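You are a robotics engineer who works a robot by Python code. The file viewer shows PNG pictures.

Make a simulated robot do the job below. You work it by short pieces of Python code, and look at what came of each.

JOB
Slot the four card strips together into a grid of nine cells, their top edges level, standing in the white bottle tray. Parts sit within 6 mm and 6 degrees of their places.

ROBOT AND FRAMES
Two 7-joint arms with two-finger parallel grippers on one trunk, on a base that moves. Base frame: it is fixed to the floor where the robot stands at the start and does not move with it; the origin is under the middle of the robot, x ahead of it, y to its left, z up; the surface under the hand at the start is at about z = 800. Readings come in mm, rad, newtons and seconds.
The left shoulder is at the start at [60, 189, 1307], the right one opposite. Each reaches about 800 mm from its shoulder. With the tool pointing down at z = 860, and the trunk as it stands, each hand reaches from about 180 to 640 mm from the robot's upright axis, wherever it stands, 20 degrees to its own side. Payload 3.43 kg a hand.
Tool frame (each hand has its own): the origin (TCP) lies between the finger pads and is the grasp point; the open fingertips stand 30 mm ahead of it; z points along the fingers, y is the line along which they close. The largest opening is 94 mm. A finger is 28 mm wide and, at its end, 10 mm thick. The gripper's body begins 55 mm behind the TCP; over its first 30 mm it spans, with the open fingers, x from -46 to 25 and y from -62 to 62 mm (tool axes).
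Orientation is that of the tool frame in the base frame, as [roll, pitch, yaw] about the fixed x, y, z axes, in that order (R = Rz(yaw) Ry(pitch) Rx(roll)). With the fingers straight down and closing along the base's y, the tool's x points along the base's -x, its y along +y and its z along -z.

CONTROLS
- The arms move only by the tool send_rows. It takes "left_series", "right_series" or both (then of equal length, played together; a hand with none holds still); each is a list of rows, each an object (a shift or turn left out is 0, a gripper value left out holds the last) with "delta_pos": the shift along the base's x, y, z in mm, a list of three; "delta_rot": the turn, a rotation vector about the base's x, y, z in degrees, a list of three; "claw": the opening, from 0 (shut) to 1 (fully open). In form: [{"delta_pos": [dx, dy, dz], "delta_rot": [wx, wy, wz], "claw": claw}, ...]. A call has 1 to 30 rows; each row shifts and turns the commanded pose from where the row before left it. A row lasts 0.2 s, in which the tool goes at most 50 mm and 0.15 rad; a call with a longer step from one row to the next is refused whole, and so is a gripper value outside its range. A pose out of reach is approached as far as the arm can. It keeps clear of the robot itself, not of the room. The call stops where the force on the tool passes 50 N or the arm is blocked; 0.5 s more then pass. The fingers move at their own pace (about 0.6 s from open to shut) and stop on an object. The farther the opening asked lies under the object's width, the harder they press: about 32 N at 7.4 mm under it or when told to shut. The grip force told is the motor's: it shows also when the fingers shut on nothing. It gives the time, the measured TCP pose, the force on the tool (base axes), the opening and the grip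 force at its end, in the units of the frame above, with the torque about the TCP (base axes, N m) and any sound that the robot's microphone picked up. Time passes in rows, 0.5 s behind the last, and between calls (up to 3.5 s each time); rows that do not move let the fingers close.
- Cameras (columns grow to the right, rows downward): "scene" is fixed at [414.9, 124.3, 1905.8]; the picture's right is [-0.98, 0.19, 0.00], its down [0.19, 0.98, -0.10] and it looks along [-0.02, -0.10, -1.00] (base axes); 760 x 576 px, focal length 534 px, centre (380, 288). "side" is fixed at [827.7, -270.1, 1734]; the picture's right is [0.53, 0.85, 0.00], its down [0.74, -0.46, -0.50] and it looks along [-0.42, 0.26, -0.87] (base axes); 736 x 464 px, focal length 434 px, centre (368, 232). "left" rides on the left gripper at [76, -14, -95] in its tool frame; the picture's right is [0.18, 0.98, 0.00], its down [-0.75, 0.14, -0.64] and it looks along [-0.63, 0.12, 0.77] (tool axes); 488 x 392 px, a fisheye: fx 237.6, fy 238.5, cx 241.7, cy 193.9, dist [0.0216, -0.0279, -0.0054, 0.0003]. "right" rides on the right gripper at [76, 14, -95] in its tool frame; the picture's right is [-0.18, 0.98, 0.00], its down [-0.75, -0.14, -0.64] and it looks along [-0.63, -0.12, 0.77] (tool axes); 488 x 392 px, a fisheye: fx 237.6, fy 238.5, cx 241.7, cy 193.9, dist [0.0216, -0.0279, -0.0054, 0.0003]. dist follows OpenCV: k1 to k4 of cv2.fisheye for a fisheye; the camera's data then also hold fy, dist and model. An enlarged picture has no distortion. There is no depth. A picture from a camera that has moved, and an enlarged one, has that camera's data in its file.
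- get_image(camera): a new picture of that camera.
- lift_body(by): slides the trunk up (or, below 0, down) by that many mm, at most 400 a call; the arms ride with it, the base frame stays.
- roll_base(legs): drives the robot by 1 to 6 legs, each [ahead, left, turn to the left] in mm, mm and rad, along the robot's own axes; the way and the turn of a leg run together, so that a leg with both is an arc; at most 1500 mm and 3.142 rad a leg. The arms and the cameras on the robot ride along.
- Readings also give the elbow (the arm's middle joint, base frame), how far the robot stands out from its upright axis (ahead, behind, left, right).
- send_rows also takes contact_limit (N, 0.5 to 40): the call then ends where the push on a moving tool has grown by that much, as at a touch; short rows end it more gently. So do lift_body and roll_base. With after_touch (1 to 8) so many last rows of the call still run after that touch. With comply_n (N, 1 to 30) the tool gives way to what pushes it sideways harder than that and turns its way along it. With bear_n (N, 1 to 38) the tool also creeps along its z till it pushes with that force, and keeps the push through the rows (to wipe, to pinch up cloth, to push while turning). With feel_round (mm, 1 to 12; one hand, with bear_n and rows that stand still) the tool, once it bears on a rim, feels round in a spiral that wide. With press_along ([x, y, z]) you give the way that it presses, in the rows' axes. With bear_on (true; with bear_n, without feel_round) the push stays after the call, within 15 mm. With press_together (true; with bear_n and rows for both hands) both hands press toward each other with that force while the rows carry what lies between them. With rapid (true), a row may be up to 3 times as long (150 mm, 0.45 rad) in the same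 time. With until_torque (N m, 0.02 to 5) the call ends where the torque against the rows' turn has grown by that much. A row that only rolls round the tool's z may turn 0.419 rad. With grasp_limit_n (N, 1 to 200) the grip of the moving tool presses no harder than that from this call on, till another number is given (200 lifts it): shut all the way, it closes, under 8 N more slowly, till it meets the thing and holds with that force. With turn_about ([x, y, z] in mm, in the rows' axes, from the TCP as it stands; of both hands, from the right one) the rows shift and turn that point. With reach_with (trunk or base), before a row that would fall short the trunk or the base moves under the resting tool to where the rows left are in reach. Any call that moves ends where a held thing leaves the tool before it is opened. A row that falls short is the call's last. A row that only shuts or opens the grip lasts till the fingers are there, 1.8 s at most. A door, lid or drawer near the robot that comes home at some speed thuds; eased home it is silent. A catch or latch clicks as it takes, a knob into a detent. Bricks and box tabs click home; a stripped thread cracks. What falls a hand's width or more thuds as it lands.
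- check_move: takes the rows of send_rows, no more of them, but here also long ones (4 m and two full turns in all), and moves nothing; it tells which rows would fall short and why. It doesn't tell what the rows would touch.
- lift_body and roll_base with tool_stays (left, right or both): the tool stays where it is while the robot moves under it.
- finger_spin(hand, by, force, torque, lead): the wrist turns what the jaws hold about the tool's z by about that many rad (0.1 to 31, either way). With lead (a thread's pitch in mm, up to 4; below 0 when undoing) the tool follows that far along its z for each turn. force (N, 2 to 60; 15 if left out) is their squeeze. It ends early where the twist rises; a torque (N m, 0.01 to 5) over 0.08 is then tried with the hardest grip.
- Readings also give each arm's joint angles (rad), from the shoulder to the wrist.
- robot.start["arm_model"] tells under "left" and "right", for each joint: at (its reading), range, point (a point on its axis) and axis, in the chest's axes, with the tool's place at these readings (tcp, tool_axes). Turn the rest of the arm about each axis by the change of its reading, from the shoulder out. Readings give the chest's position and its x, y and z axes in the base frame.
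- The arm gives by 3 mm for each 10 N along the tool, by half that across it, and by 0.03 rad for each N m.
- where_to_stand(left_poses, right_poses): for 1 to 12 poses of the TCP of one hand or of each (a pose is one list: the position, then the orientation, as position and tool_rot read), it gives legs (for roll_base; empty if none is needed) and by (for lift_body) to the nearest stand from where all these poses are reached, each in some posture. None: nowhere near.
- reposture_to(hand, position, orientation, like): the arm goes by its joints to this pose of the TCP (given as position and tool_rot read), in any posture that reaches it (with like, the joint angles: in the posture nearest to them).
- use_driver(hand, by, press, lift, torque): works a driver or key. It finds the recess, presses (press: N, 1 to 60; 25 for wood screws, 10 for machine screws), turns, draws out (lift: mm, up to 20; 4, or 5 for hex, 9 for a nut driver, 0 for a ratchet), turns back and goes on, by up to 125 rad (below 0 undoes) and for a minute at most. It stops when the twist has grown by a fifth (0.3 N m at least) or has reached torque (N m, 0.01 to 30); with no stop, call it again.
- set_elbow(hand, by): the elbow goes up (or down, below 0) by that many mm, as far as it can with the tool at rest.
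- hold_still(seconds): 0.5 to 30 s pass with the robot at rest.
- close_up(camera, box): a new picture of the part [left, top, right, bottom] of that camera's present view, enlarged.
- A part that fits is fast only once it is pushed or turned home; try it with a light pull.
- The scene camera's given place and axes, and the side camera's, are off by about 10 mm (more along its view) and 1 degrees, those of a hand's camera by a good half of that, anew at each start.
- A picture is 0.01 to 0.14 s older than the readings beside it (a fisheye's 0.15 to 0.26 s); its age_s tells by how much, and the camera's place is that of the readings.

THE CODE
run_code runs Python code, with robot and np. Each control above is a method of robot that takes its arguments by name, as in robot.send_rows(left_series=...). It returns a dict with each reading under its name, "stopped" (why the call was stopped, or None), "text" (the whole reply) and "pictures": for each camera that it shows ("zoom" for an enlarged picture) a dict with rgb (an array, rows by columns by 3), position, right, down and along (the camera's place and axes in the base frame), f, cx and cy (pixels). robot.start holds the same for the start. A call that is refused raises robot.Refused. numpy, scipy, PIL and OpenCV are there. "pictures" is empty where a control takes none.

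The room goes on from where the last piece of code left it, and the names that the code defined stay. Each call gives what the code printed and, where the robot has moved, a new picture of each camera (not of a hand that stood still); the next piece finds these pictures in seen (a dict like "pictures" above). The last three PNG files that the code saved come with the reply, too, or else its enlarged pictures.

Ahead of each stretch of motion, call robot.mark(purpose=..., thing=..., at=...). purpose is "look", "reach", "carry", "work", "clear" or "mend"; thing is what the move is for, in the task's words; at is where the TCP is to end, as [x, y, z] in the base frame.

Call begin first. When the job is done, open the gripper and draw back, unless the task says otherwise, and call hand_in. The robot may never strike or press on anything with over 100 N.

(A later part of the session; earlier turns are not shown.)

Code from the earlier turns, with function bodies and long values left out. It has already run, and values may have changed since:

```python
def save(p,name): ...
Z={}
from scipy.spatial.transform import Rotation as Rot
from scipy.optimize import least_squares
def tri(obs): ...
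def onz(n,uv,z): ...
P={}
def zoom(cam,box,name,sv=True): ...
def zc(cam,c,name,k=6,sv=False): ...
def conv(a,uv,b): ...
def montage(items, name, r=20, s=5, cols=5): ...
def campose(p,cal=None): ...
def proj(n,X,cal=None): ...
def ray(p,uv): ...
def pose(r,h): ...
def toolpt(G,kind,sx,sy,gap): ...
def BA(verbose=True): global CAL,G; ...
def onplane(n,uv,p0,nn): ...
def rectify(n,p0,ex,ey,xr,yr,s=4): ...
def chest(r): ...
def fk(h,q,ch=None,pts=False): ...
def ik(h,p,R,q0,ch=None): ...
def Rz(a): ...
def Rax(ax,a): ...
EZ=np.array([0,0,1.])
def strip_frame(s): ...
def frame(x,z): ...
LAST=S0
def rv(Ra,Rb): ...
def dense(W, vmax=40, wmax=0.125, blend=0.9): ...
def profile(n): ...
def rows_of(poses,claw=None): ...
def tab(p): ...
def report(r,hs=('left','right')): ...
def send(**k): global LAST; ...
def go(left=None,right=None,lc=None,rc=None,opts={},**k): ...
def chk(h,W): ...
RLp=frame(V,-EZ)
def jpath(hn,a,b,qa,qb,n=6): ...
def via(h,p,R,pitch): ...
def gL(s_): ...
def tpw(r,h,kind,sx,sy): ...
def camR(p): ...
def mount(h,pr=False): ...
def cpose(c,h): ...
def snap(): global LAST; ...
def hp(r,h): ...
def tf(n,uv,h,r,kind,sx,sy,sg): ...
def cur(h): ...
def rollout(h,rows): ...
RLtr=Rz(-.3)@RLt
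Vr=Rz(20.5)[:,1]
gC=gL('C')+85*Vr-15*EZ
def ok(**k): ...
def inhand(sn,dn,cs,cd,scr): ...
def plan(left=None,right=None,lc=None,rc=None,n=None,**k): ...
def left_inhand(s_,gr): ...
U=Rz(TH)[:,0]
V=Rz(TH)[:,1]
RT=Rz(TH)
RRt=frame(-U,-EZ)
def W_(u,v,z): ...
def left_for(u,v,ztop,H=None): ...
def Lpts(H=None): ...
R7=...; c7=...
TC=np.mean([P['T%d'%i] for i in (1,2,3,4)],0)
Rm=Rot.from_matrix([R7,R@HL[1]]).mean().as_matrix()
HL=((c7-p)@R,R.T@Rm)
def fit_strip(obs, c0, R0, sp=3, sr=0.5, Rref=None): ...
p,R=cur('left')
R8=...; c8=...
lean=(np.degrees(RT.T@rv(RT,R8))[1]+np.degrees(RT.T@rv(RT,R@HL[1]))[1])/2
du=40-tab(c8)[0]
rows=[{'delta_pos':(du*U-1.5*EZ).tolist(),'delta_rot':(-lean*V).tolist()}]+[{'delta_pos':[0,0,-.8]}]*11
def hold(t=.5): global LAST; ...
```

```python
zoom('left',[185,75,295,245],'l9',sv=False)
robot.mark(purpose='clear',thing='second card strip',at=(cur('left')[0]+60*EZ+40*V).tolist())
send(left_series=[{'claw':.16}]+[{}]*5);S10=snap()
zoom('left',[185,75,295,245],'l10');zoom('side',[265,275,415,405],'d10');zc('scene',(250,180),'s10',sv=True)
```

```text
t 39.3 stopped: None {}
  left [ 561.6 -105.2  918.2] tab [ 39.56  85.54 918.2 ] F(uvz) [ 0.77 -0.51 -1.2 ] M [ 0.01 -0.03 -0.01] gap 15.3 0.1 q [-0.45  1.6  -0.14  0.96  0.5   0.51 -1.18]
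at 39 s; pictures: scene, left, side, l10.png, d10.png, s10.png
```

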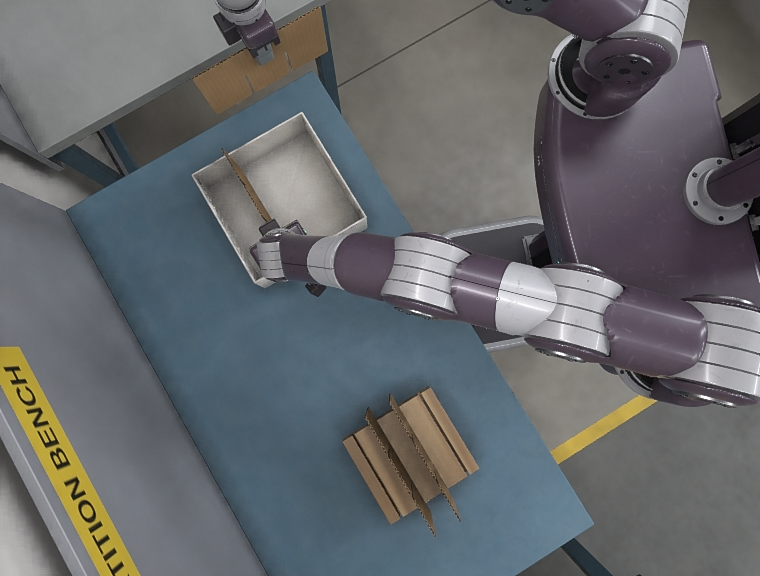

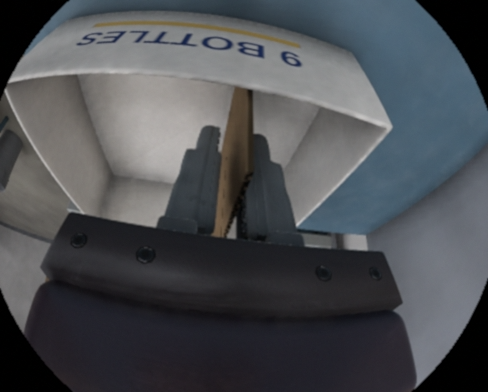

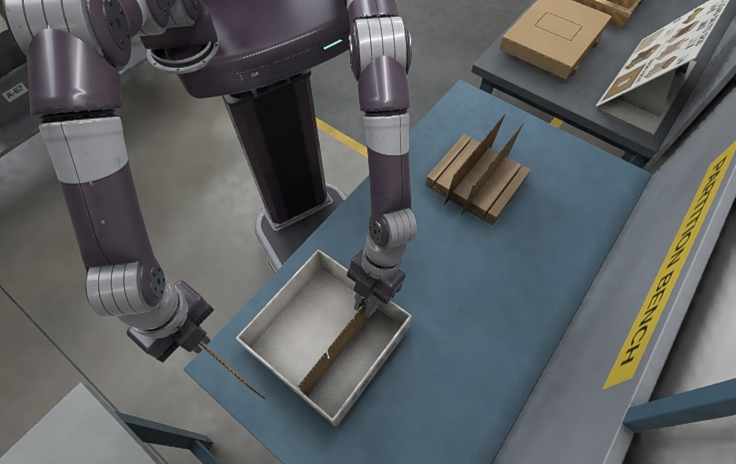

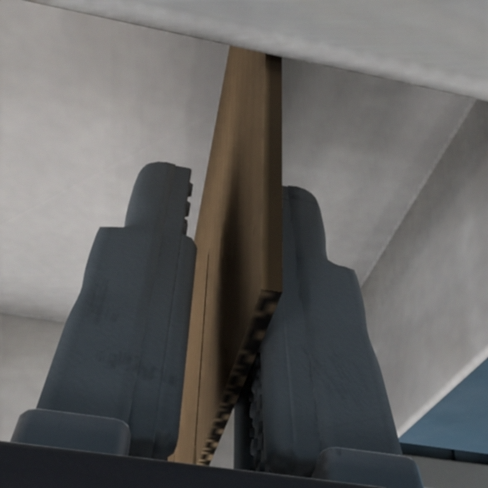

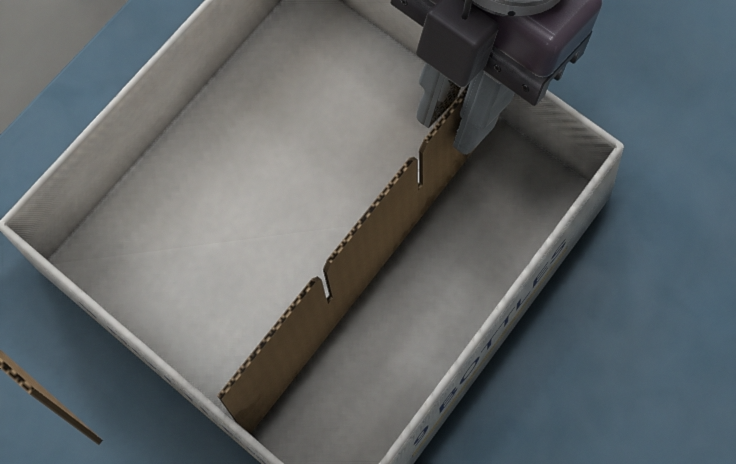

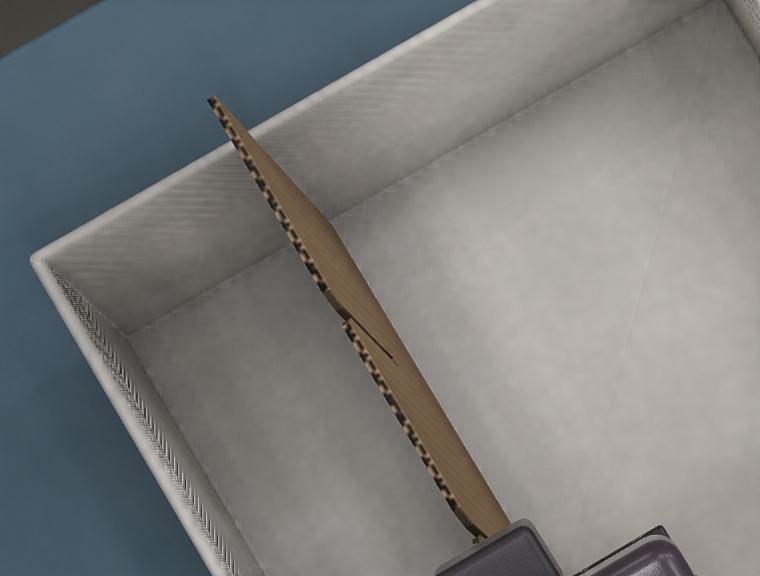

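```python
robot.mark(purpose='mend',thing='second card strip',at=cur('left')[0].tolist())
send(left_series=[{'claw':0}]);S11=snap()
zoom('side',[265,275,415,405],'d11');zc('scene',(250,180),'s11',sv=True);zc('scene',(450,455),'s11r',sv=True)
HR=np.array([-1.0,0,116.3])     # middle of the slotted edge in the right tool
def right_for(u,v,zb,tilt=0,H=None,piv=(40,9)):
    # u,v,zb: middle of the slotted edge when level; tilt raises the near end about the far slot's throat
    H=HR if H is None else H
    Rt=Rax(V,tilt);pv=W_(u+piv[0],v,zb+piv[1]);R=Rt@RRt
    return pv+Rt@(W_(u,v,zb)-pv)-R@H,R
def left_tilt(Tu,Tz,th,v=0,H=None):
    c,Rs=H or HL;R=Rax(V,-th)@RT@Rs.T;return W_(Tu,v,Tz)-R@c,R
for t in (0,4,5,6,7,8):
    w=right_for(0,-30,924,t);print(t,tab(w[0]),ik('right',*w,np.array(LAST['right_joint angles'])));chk('right',[w])
qq=np.array(LAST['left_joint angles'])
path=[(-167,1015,25),(-150,970,35),(-117,924,45),(-80,924,34),(-40,924,27),(-40,936,0)]
for a in path[::-1]:
    qq,e=ik('left',*left_tilt(*a),qq);print(a,qq,e.round(1),fk('left',qq,pts=True)[2][5])
p_,R_=cur('left')
chk('left',[(p_+70*EZ,R_),(gC+68*EZ,RLtr),(gC,RLtr),(gC+130*EZ,RLtr)]+[left_tilt(*a) for a in path])
```

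```text
t 39.9 stopped: None {}
  left [ 561.2 -105.1  918.1] tab [ 39.22  85.78 918.1 ] F(uvz) [-0.58  0.43  1.2 ] M [-0.05  0.07 -0.05] gap 6.5 31.8 q [-0.45  1.6  -0.14  0.96  0.5   0.52 -1.18]
0 [  -1.   -30.  1040.3] (array([ 0.08,  1.13, -0.09,  1.36, -0.  ,  0.74, -0.44]), np.float64(0.002905253813890845))
right every row is in reach
4 [   6.58  -30.   1042.9 ] (array([ 0.06,  1.2 , -0.12,  1.24, -0.04,  0.88, -0.4 ]), np.float64(0.004062425586648698))
right every row is in reach
5 [   8.51  -30.   1043.47] (array([ 0.05,  1.22, -0.13,  1.21, -0.04,  0.92, -0.39]), np.float64(0.004611738642450523))
right every row is in reach
6 [  10.44  -30.   1044.  ] (array([ 0.05,  1.27, -0.21,  1.24, -0.05,  0.93, -0.38]), np.float64(3.7754851469598174))
right every row is in reach
7 [  12.38  -30.   1044.5 ] (array([ 0.05,  1.27, -0.21,  1.25, -0.06,  0.93, -0.37]), np.float64(8.773214567332353))
right right hand would fall short: row 1 (row 1: joint 6 at its end (1 is at the shoulder); short by 7.0 mm and 0.0 rad; the last pose is in reach with the trunk moved by 50.0 mm; with reach_with the robot looks for a place from which the rows are in reach)
8 [  14.33  -30.   1044.96] (array([ 0.04,  1.27, -0.21,  1.25, -0.07,  0.93, -0.36]), np.float64(13.782411573398342))
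right right hand would fall short: row 1 (row 1: joint 6 at its end (1 is at the shoulder); short by 23.0 mm and 0.017 rad; the last pose is in reach with the trunk moved by 100.0 mm; with reach_with the robot looks for a place from which the rows are in reach)
(-40, 936, 0) [-0.57  1.35  0.05  1.25  0.79  0.29 -1.38] 0.0 [ 461.67  -68.14 1112.83]
(-40, 924, 27) [-0.72  1.32  0.15  1.35  0.78 -0.31 -1.39] 0.0 [ 386.66  -96.51 1081.19]
(-80, 924, 34) [-0.84  1.3   0.19  1.42  0.85 -0.51 -1.37] 0.0 [ 331.89 -117.22 1070.15]
(-117, 924, 45) [-0.99  1.34  0.21  1.43  1.   -0.75 -1.42] 0.0 [ 272.91 -139.53 1048.47]
(-150, 970, 35) [-1.02  1.13  0.22  1.61  1.01 -0.58 -1.35] 0.0 [ 264.04 -142.89 1114.39]
(-167, 1015, 25) [-0.99  0.96  0.2   1.73  1.02 -0.38 -1.35] 0.0 [ 273.04 -139.48 1174.92]
left left hand would fall short: row 5 (row 5: joint 3, 7 at its end (1 is at the shoulder); short by 220.0 mm and 0.175 rad; another posture of the arm reaches the last pose; with reach_with the robot looks for a place from which the rows are in reach)
at 40 s; pictures: scene, left, side, d11.png, s11.png, s11r.png
```

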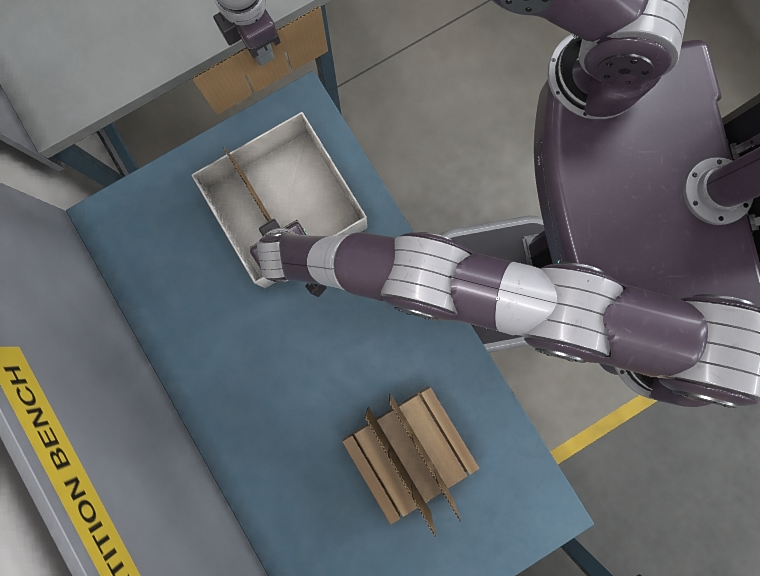

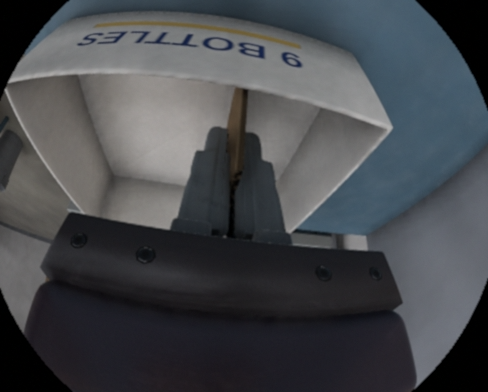

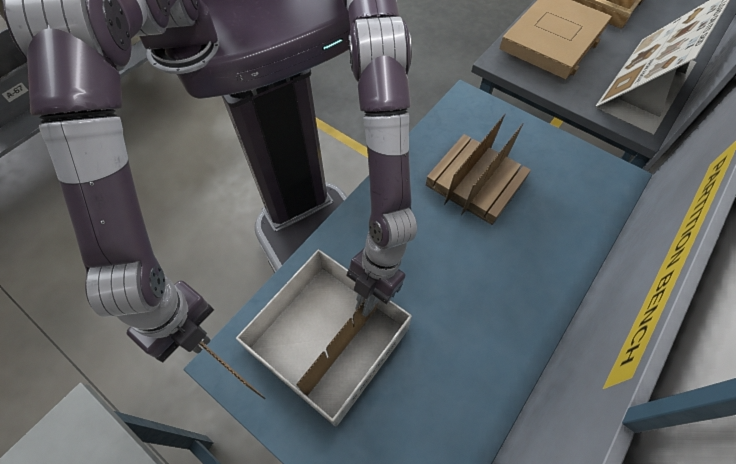

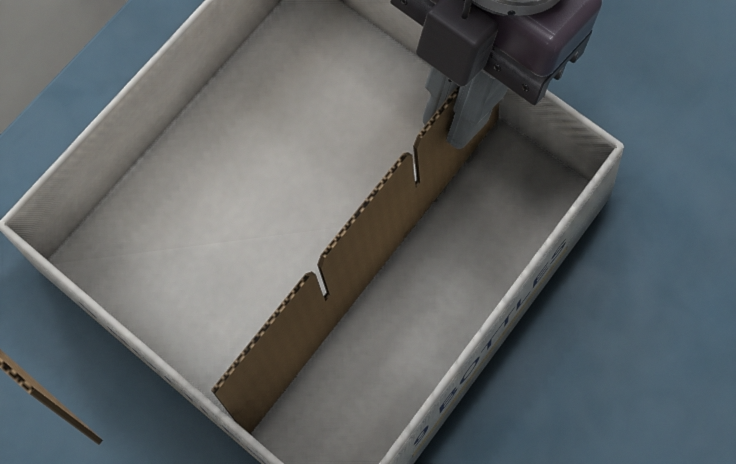

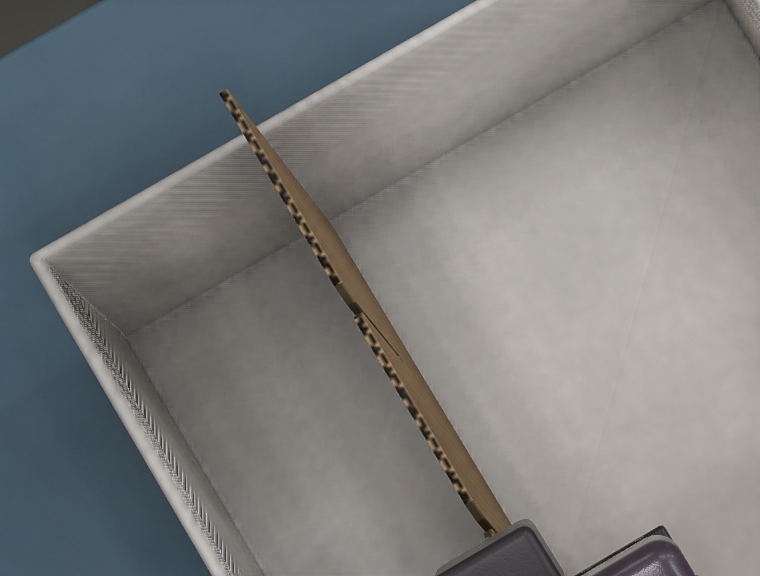

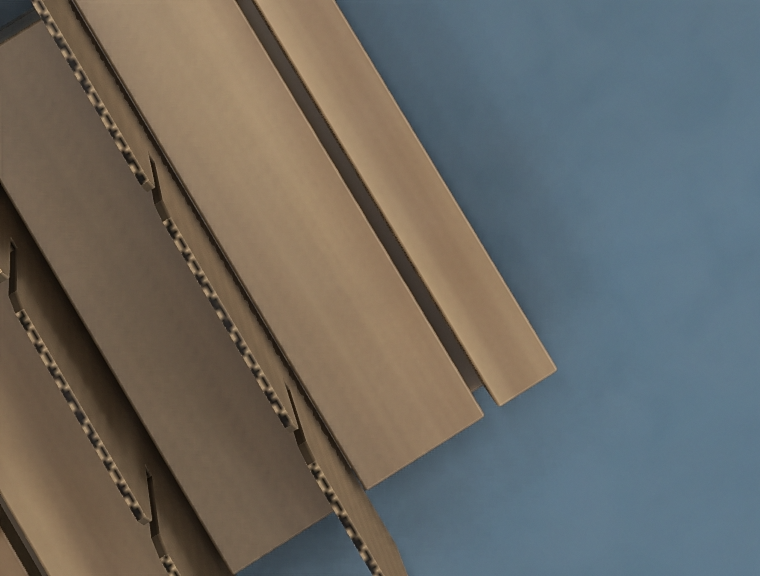

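```python
p,R=cur('left')
c11,R11=fit_strip([('s11',(224,91.5),(0,-117.5,0),1.3),('s11',(331,222),(-1.5,None,-130),1.3),('s11',(511,522),(-1.5,None,-130),1.3),('s11',(468,505),(0,None,0),1.3),
 ('d11',(214,391),(0,-117.5,0),1),('d11',(251,429),(1.5,None,-130),1),('d11',(496,122),(1.5,None,-130),1)],p+R@HL[0],R@HL[1])
RL2=Rz(-.3)@Rax(U,-40)@RLp
gC=gL('C')+85*Vr-15*EZ
H2=left_inhand('C',(gC,RL2))
qq=np.array([-.5,1.2,.1,1.4,-1.6,-.5,1.0])
for a in path[::-1]:
    qq,e=ik('left',*left_tilt(*a,H=H2),qq);print(a,qq,e.round(1),fk('left',qq,pts=True)[2][5])
qC,e=ik('left',gC,RL2,np.array([.85,1.3,0,1.3,-2.4,-1,.4]));print(qC,e,ik('left',gC+120*EZ,RL2,qC))
p_,R_=cur('left')
for nm,vv in [('none',[]),('a',[via('left',[480,150,1020],RLp,40)]),('b',[via('left',[500,50,1010],RLp,45)])]:
    print(nm);chk('left',[(p_+70*EZ+30*V,R_)]+vv+[(gC+68*EZ,RL2),(gC,RL2),(gC+130*EZ,RL2)]+[left_tilt(*a,H=H2) for a in path])
uL1=tab(c11+R11@[0,-40,0]);print(uL1)
U0=uL1[0]-40;V0=uL1[1];ZT=uL1[2]
robot.mark(purpose='carry',thing='first card strip, slots down',at=right_for(U0,V0+4,ZT-9,5)[0].tolist())
go(right=[right_for(U0-12,V0-6,ZT+27,3.5),right_for(U0,V0+4,ZT+7,4.5)]);S12=snap()
zoom('right',[160,90,330,260],'r12');zc('side',(315,345),'d12',k=5,sv=True);zc('scene',(260,175),'s12',k=5,sv=True)
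```

```text
res [-0.7  0.1 -1.1 -0.  -0.3 -0.4 -0.7  1.6  0.2]
centre [ 40.34   0.45 933.75] rot(uvz) [ 0.14  0.39 -0.02] | prior [ 39.52   1.28 933.75] [0.04 0.1  0.02]
(-40, 936, 0) [-0.48  1.25  0.32  1.25 -1.12 -0.5   0.47] 0.0 [ 440.65  -10.68 1078.06]
(-40, 924, 27) [-0.61  1.23  0.44  1.28 -0.13 -0.63 -0.64] 0.0 [ 380.39  -33.48 1050.55]
(-80, 924, 34) [-0.73  1.2   0.5   1.34  0.12 -0.79 -0.82] 0.0 [ 329.    -52.92 1041.74]
(-117, 924, 45) [-0.88  1.23  0.53  1.36  0.38 -0.98 -1.01] 0.0 [ 274.75  -73.44 1024.41]
(-150, 970, 35) [-0.92  1.01  0.55  1.55  0.32 -0.87 -0.84] 0.0 [ 261.61  -78.41 1086.33]
(-167, 1015, 25) [-0.91  0.83  0.54  1.69  0.18 -0.73 -0.65] 0.0 [ 265.76  -76.85 1143.72]
[ 0.9   1.41  0.04  1.29 -2.41 -0.96  0.42] 0.0004694839387074623 (array([ 0.9 ,  1.08,  0.02,  1.55, -2.45, -1.03,  0.5 ]), np.float64(0.002364748512760049))
none
left left hand would fall short: row 4, 5, 6, 7, 8, 9, 10 (row 4: joint 6 at its end (1 is at the shoulder); short by 73.0 mm and 0.0 rad; another posture of the arm reaches the last pose; with reach_with the robot looks for a place from which the rows are in reach)
a
left left hand would fall short: row 2, 3, 5, 6, 7, 8, 9, 10, 11 (row 2: joint 3 at its end (1 is at the shoulder); short by 67.0 mm and 0.175 rad; another posture of the arm reaches the last pose; with reach_with the robot looks for a place from which the rows are in reach)
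b
left left hand would fall short: row 2, 3, 5, 6, 7, 8, 9, 10, 11 (row 2: joint 3, 7 at its end (1 is at the shoulder); short by 37.0 mm and 0.175 rad; another posture of the arm reaches the last pose; with reach_with the robot looks for a place from which the rows are in reach)
[ 40.32 -39.55 933.65]
t 41.8 stopped: None {}
  right [ 574.8 -229.1 1059.9] tab [   8.07  -35.01 1059.9 ] F(uvz) [-0.2  -0.25  0.8 ] M [-0.   -0.03 -0.03] gap 6.3 32.5 q [ 0.07  1.17 -0.1   1.23 -0.04  0.9  -0.4 ]
  err right [0.2  0.54 0.06] [ 0.09 -0.49  0.05] rows 7
at 42 s; pictures: scene, right, side, r12.png, d12.png, s12.png
```

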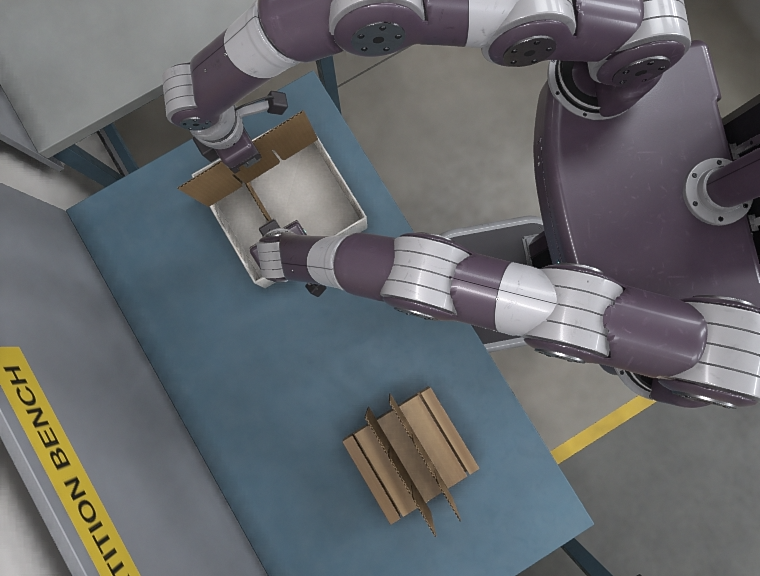

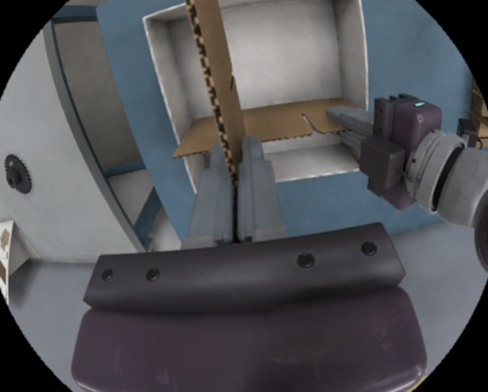

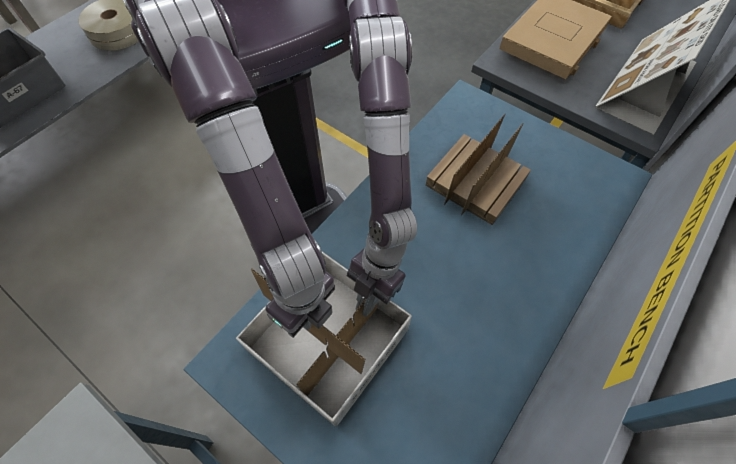

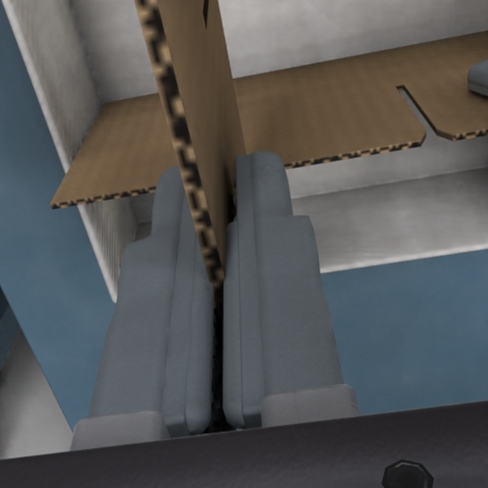

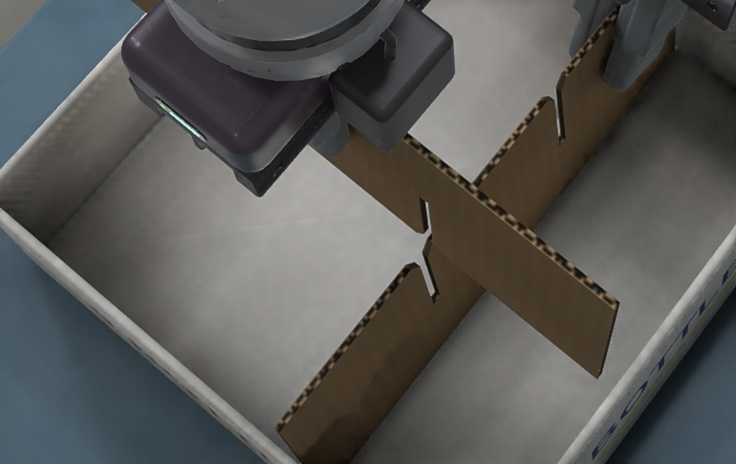

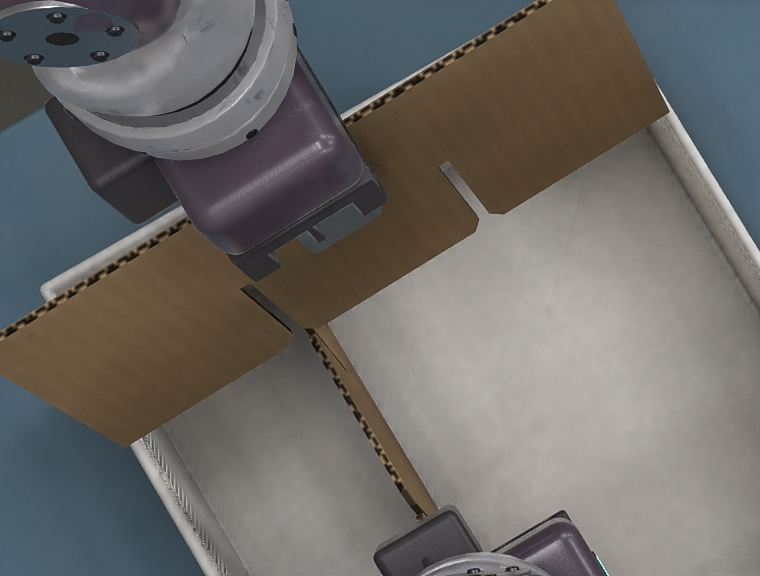

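```python
RsU=np.column_stack([[0,1,0],[-1,0,0],[0,0,1.]]);RU=np.column_stack([V,U,-EZ])
def fitU(obs,H=None):
    p,R=cur('right');c,Rr=fit_strip(obs,p+R@(HR if H is None else H),R@RsU,Rref=RU)
    for k,m in dict(near_corner=(0,-117.5,0),near_slot=(0,-40,0),far_slot=(0,40,0),far_throat=(0,40,-9),far_corner=(0,117.5,0)).items(): print('  ',k,tab(c+Rr@np.array(m)))
    print('  in hand',(c-p)@R,np.degrees(rv(RsU,R.T@Rr)))
    return c,Rr
c12,R12=fitU([('s12',(669,111),(1.5,-117.5,0),1),('s12',(125,447),(1.5,117.5,0),1),('d12',(598,378),(-1.5,117.5,0),1),('d12',(618,302),(0,117.5,-130),1.5),('d12',(408,138),(0,None,-130),1.5),('d12',(330,162),(-1.5,None,0),1),('s12',(3,332),(0,None,-130),1.5),('s12',(545,2),(0,None,-130),1.5)])
for uv in [(412,264),(433,240)]: print(tab(onz('d12',uv,ZT)))
print(tab(onz('s12',(314,337),ZT)),tab(onz('s12',(403,489),ZT)))
for uv in [(52,207),(421,144),(453,137)]: print('r',tab(onz('r12',uv,ZT)))
```

```text
res [-0.3  0.9 -0.2  0.  -0.8  0.1 -0.8  0.2 -1.  -0.2 -1.   1.5]
centre [  2.33 -33.95 943.22] rot(uvz) [-0.05  4.07  0.13] | prior [  1.56 -34.89 944.28] [0.06 4.04 0.07]
   near_corner [-114.87  -34.22  951.56]
   near_slot [-37.57 -34.04 946.06]
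   far_slot [ 42.23 -33.86 940.39]
   far_throat [ 42.87 -33.85 949.36]
   far_corner [119.53 -33.68 934.89]
  in hand [ -1.84   0.94 117.31] [ 0.11  0.02 -0.06]
[ 40.64 -44.3  933.65]
[ 41.07 -32.9  933.65]
[ 39.47 -32.96 933.65] [ 39.88  33.85 933.65]
r [  42.17 -118.31  933.65]
r [ 41.67  33.24 933.65]
r [ 41.    45.41 933.65]
at 42 s; pictures: none, as the robot has not moved
```

```python
def nudge(h,d,rot=(0,0,0),about=None):
    p,R=cur(h);Q=Rot.from_rotvec(np.radians(RT@np.array(rot,float))).as_matrix();a=p if about is None else about
    return a+Q@(p-a)+RT@np.array(d,float),Q@R
thr=c12+R12@[0,40,-9]
robot.mark(purpose='work',thing='first card strip onto the standing strip',at=nudge('right',(-2.1,-1,-17.2))[0].tolist())
go(right=[nudge('right',(-2.1,-1,-5),(0,.7,-.1),thr),nudge('right',(-2.1,-1,-17.2),(0,.7,-.1),thr)],vmax=2.5,opts=dict(contact_limit=3));S13=snap();report(LAST)
zc('side',(315,345),'d13',k=5,sv=True);zc('scene',(260,175),'s13',k=5,sv=True)
```

```text
t 43.9 stopped: None {}
  right [ 575.  -231.7 1042. ] tab [   7.33  -37.52 1042.  ] F(uvz) [-0.42  0.59 -0.4 ] M [-0.03  0.01 -0.01] gap 6.3 32.3 q [ 0.07  1.21 -0.09  1.2  -0.04  0.9  -0.4 ]
  err right [-0.69 -1.56 -1.57] [0.03 0.13 0.19] rows 9
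t 43.9 stopped: None {}
  left [ 561.2 -104.9  918.1] tab [ 39.29  85.97 918.1 ] F(uvz) [-0.26 -0.12  0.3 ] M [-0.   -0.01 -0.02] gap 6.5 32.3 q [-0.45  1.6  -0.14  0.96  0.5   0.51 -1.18]
  right [ 575.  -231.7 1042. ] tab [   7.33  -37.52 1042.  ] F(uvz) [-0.42  0.59 -0.4 ] M [-0.03  0.01 -0.01] gap 6.3 32.3 q [ 0.07  1.21 -0.09  1.2  -0.04  0.9  -0.4 ]
at 44 s; pictures: scene, right, side, d13.png, s13.png
```

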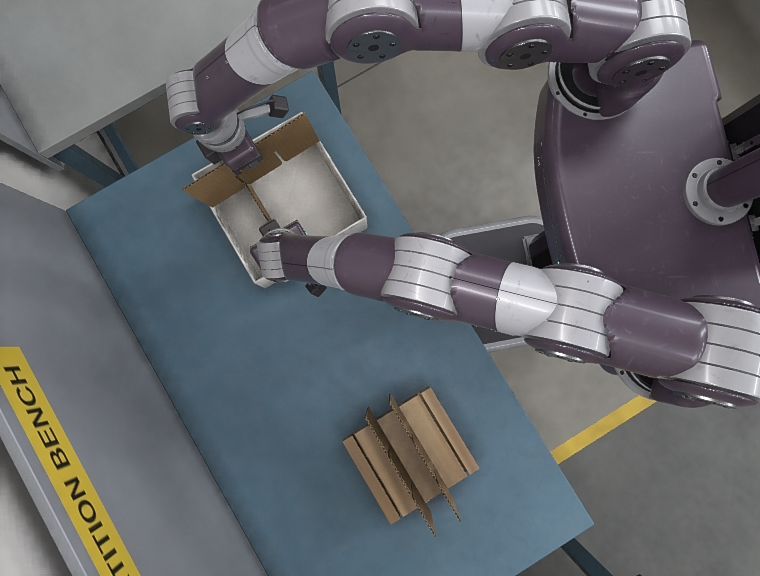

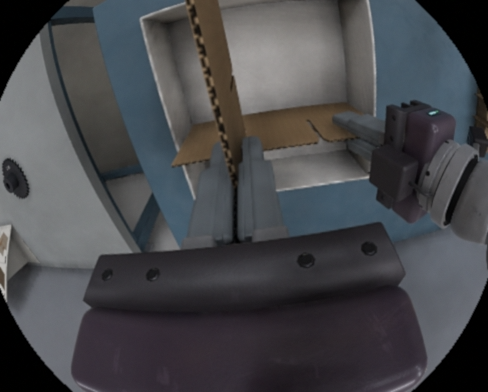

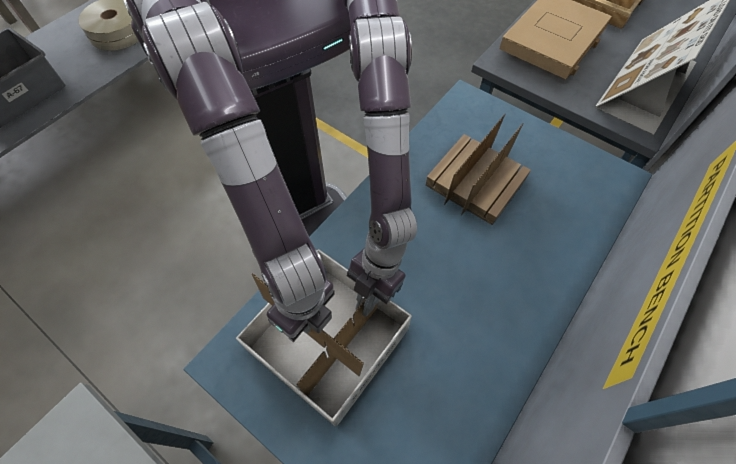

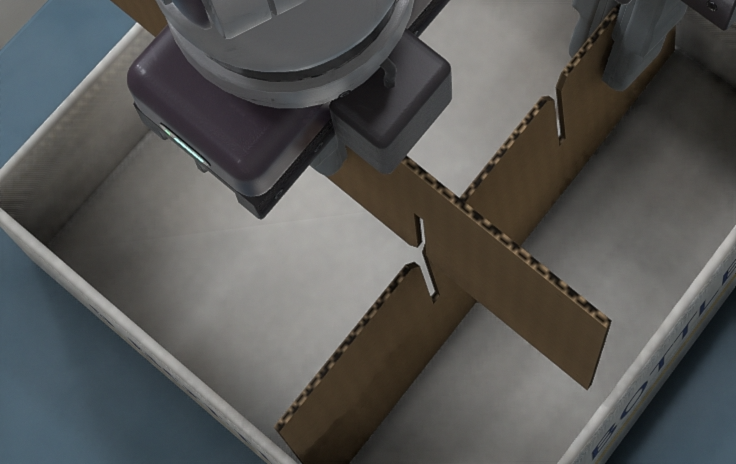

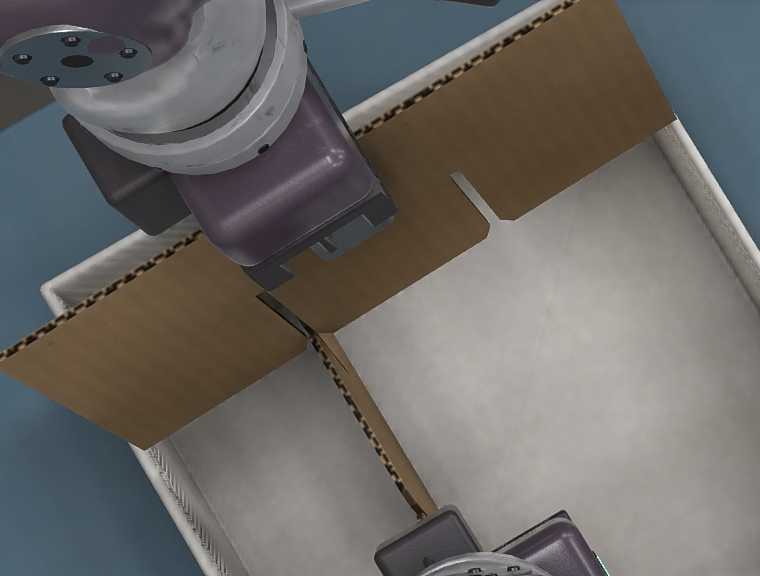

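```python
c13,R13=fitU([('s13',(676,119),(1.5,-117.5,0),1),('s13',(144,450),(1.5,117.5,0),1),('d13',(588,389.5),(-1.5,117.5,0),1),('d13',(609.5,323),(0,117.5,-130),1.5),('d13',(406,160),(0,None,-130),1.5),('d13',(330,179),(-1.5,None,0),1),('s13',(3,355),(0,None,-130),1.5),('s13',(575,3),(0,None,-130),1.5)])
robot.mark(purpose='clear',thing='second card strip',at=(cur('left')[0]+60*EZ+40*V).tolist())
send(left_series=[{'claw':.19}]+[{}]*3);S14=snap()
zoom('left',[185,75,295,245],'l14');zc('side',(315,345),'d14',k=5,sv=True);zc('scene',(260,175),'s14',k=5,sv=True)
```

```text
res [ 0.5  1.1  0.1  0.4 -0.7  0.9 -0.1 -0.5 -1.1  0.3 -0.3  1.9]
centre [ -0.44 -36.35 925.55] rot(uvz) [-0.05  4.86  0.  ] | prior [ -1.87 -37.1  925.65] [0.06 4.84 0.14]
   near_corner [-117.52  -36.35  935.51]
   near_slot [-40.3  -36.35 928.94]
   far_slot [ 39.41 -36.35 922.16]
   far_throat [ 40.17 -36.35 931.13]
   far_corner [116.63 -36.35 915.59]
  in hand [ -2.43   0.74 116.28] [0.11 0.02 0.15]
t 45.1 stopped: None {}
  left [ 561.1 -105.5  918.6] tab [ 38.98  85.44 918.6 ] F(uvz) [ 0.12  0.6  -0.7 ] M [-0.01  0.03  0.  ] gap 17.4 0.1 q [-0.45  1.59 -0.13  0.96  0.5   0.5  -1.18]
at 45 s; pictures: scene, left, side, l14.png, d14.png, s14.png
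```

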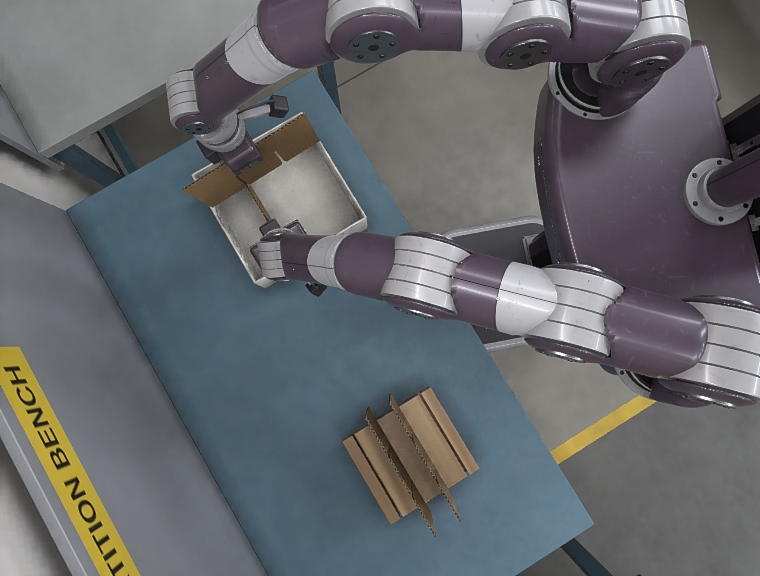

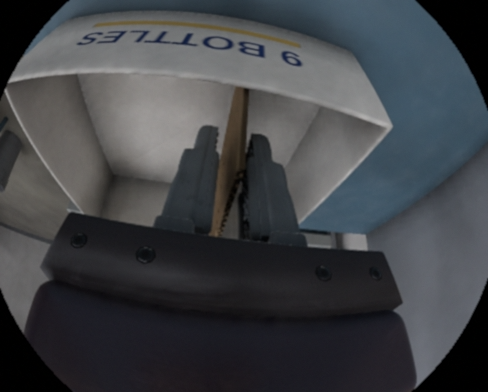

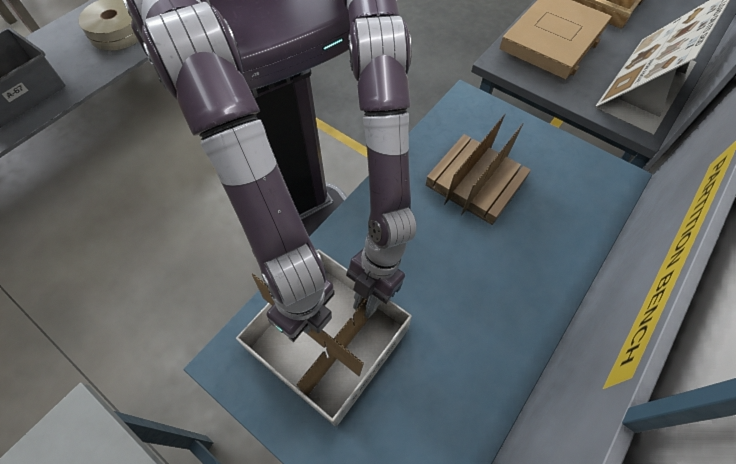

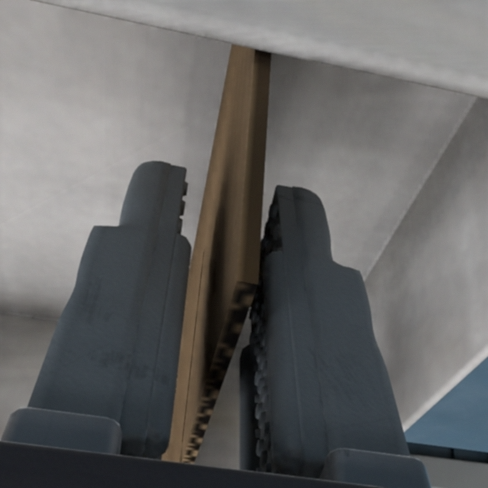

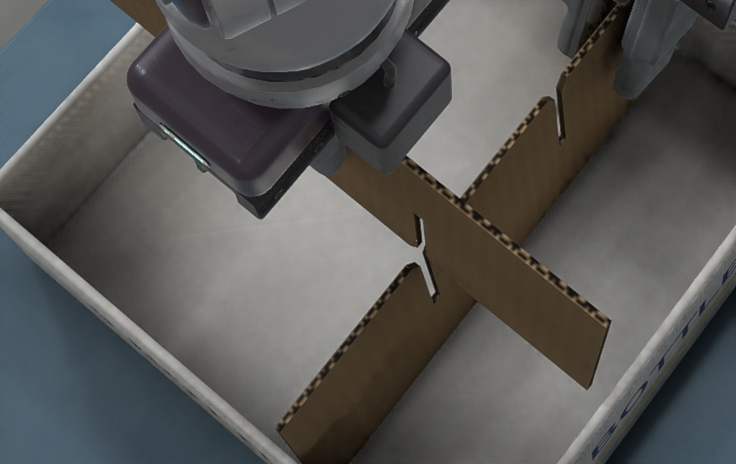

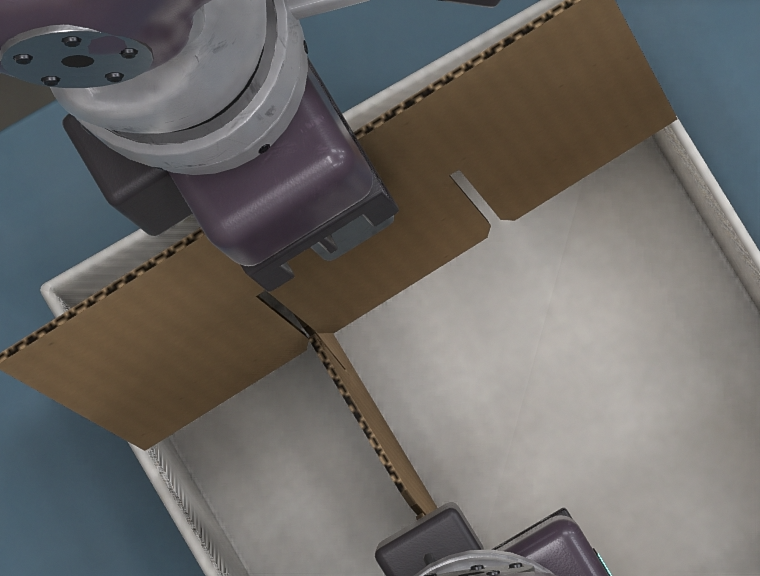

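```python
p_,R_=cur('left');up=(p_+62*EZ+30*V,R_);tgt=(gC+66*EZ,RL2)
def aim(R,az,tl):
    z=Rz(az)@np.array([np.sin(np.radians(tl)),0,-np.cos(np.radians(tl))]);a=np.cross(R[:,2],z)
    return Rax(a,np.degrees(np.arcsin(np.linalg.norm(a))))@R
cands=[]
for pos in ([505,30,1005],[490,80,1005]):
  for az,tl in [(-15,35),(-5,35),(5,35),(-10,45),(5,45)]:
    W=[up,(np.array(pos,float),aim(R_,az,tl)),(tgt[0]-90*Vr+20*EZ,RL2),tgt];t=ok(left=W);print(pos,az,tl,t)
    if t.startswith('every'): cands.append(W)
for W in cands[:2]: chk('left',W+[(gC,RL2),(gC+130*EZ,RL2)]+[left_tilt(*a,H=H2) for a in path])
```

```text
[505, 30, 1005] -15 35 every row is in reach
[505, 30, 1005] -5 35 every row is in reach
[505, 30, 1005] 5 35 every row is in reach
[505, 30, 1005] -10 45 every row is in reach
[505, 30, 1005] 5 45 every row is in reach
[490, 80, 1005] -15 35 left hand would fall short: row 7 (row 7: joint 3, 7 at its end (1 is at the shoulder); short by 7.0 mm and 0.017 rad; another pos
[490, 80, 1005] -5 35 every row is in reach
[490, 80, 1005] 5 35 every row is in reach
[490, 80, 1005] -10 45 left hand would fall short: row 7, 8, 18 (row 7: joint 3, 7 at its end (1 is at the shoulder); short by 23.0 mm and 0.087 rad; ano
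[490, 80, 1005] 5 45 every row is in reach
left every row is in reach
left every row is in reach
at 45 s; pictures: scene, side
```

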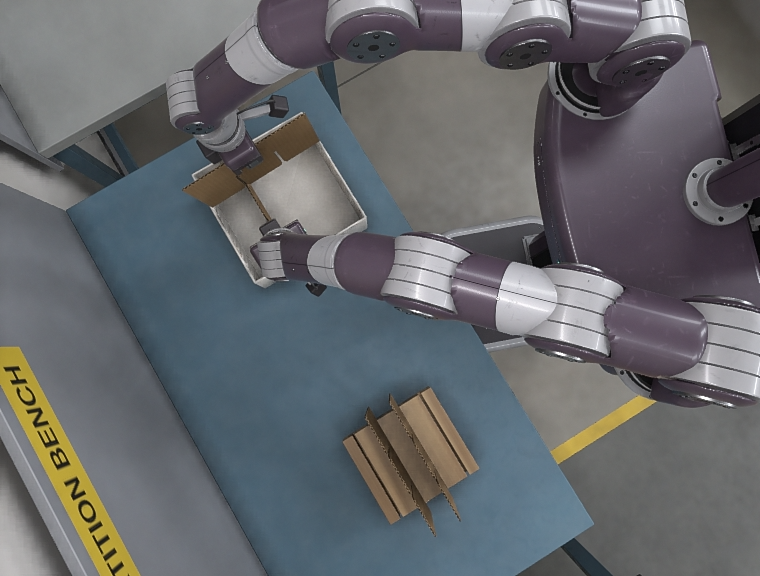

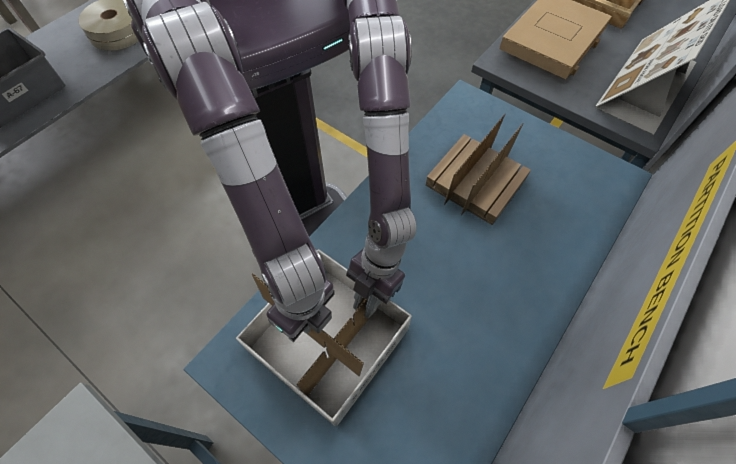

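```python
robot.mark(purpose='clear',thing='second card strip',at=up[0].tolist())
send(left_series=[{'claw':.33}]+[{'delta_pos':((62*EZ+30*V)*w).tolist()} for w in (.12,.3,.36,.22)],right_series=[{'delta_pos':(1.8*V).tolist()}]+[{}]*4);snap()
zc('scene',(260,175),'s15',k=5,sv=False)
print('change',np.abs(Z['s15']['rgb'][340:480,300:420].astype(float)-Z['s14']['rgb'][340:480,300:420]).mean())
robot.mark(purpose='reach',thing='third card strip',at=gC.tolist())
go(left=cands[2][1:],lc=.33);S15=snap()
zoom('left',[130,60,340,270],'l15');zc('side',(315,345),'d15',k=5,sv=True);zc('scene',(270,200),'s15',k=4,sv=True)
print(proj('l15',P['C1']))
```

```text
t 46.6 stopped: None {}
  left [547.6 -78.4 980.1] tab [ 35.94 115.56 980.1 ] F(uvz) [ 0.95 -0.04 -0.1 ] M [-0.01  0.04 -0.02] gap 31.2 0.1 q [-0.41  1.31 -0.06  1.26  0.6   0.44 -1.32]
  right [ 573.9 -230.9 1041.4] tab [   6.59  -36.38 1041.4 ] F(uvz) [0.13 0.06 0.3 ] M [0.   0.03 0.01] gap 6.3 31.8 q [ 0.07  1.21 -0.09  1.2  -0.04  0.9  -0.4 ]
change 2.5582738095238096
t 51.0 stopped: None {}
  left [389.2 422.7 991.9] tab [ 65.08 640.29 991.9 ] F(uvz) [0.29 0.21 0.2 ] M [-0.02  0.02  0.01] gap 31.2 0.1 q [ 0.9   1.31 -0.13  1.54 -2.42 -0.97  0.44]
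  err left [-0.08 -0.03  1.6 ] [0.12 0.11 0.02] rows 17
[295.03  21.31]
at 51 s; pictures: scene, right, left, side, l15.png, d15.png, s15.png
```

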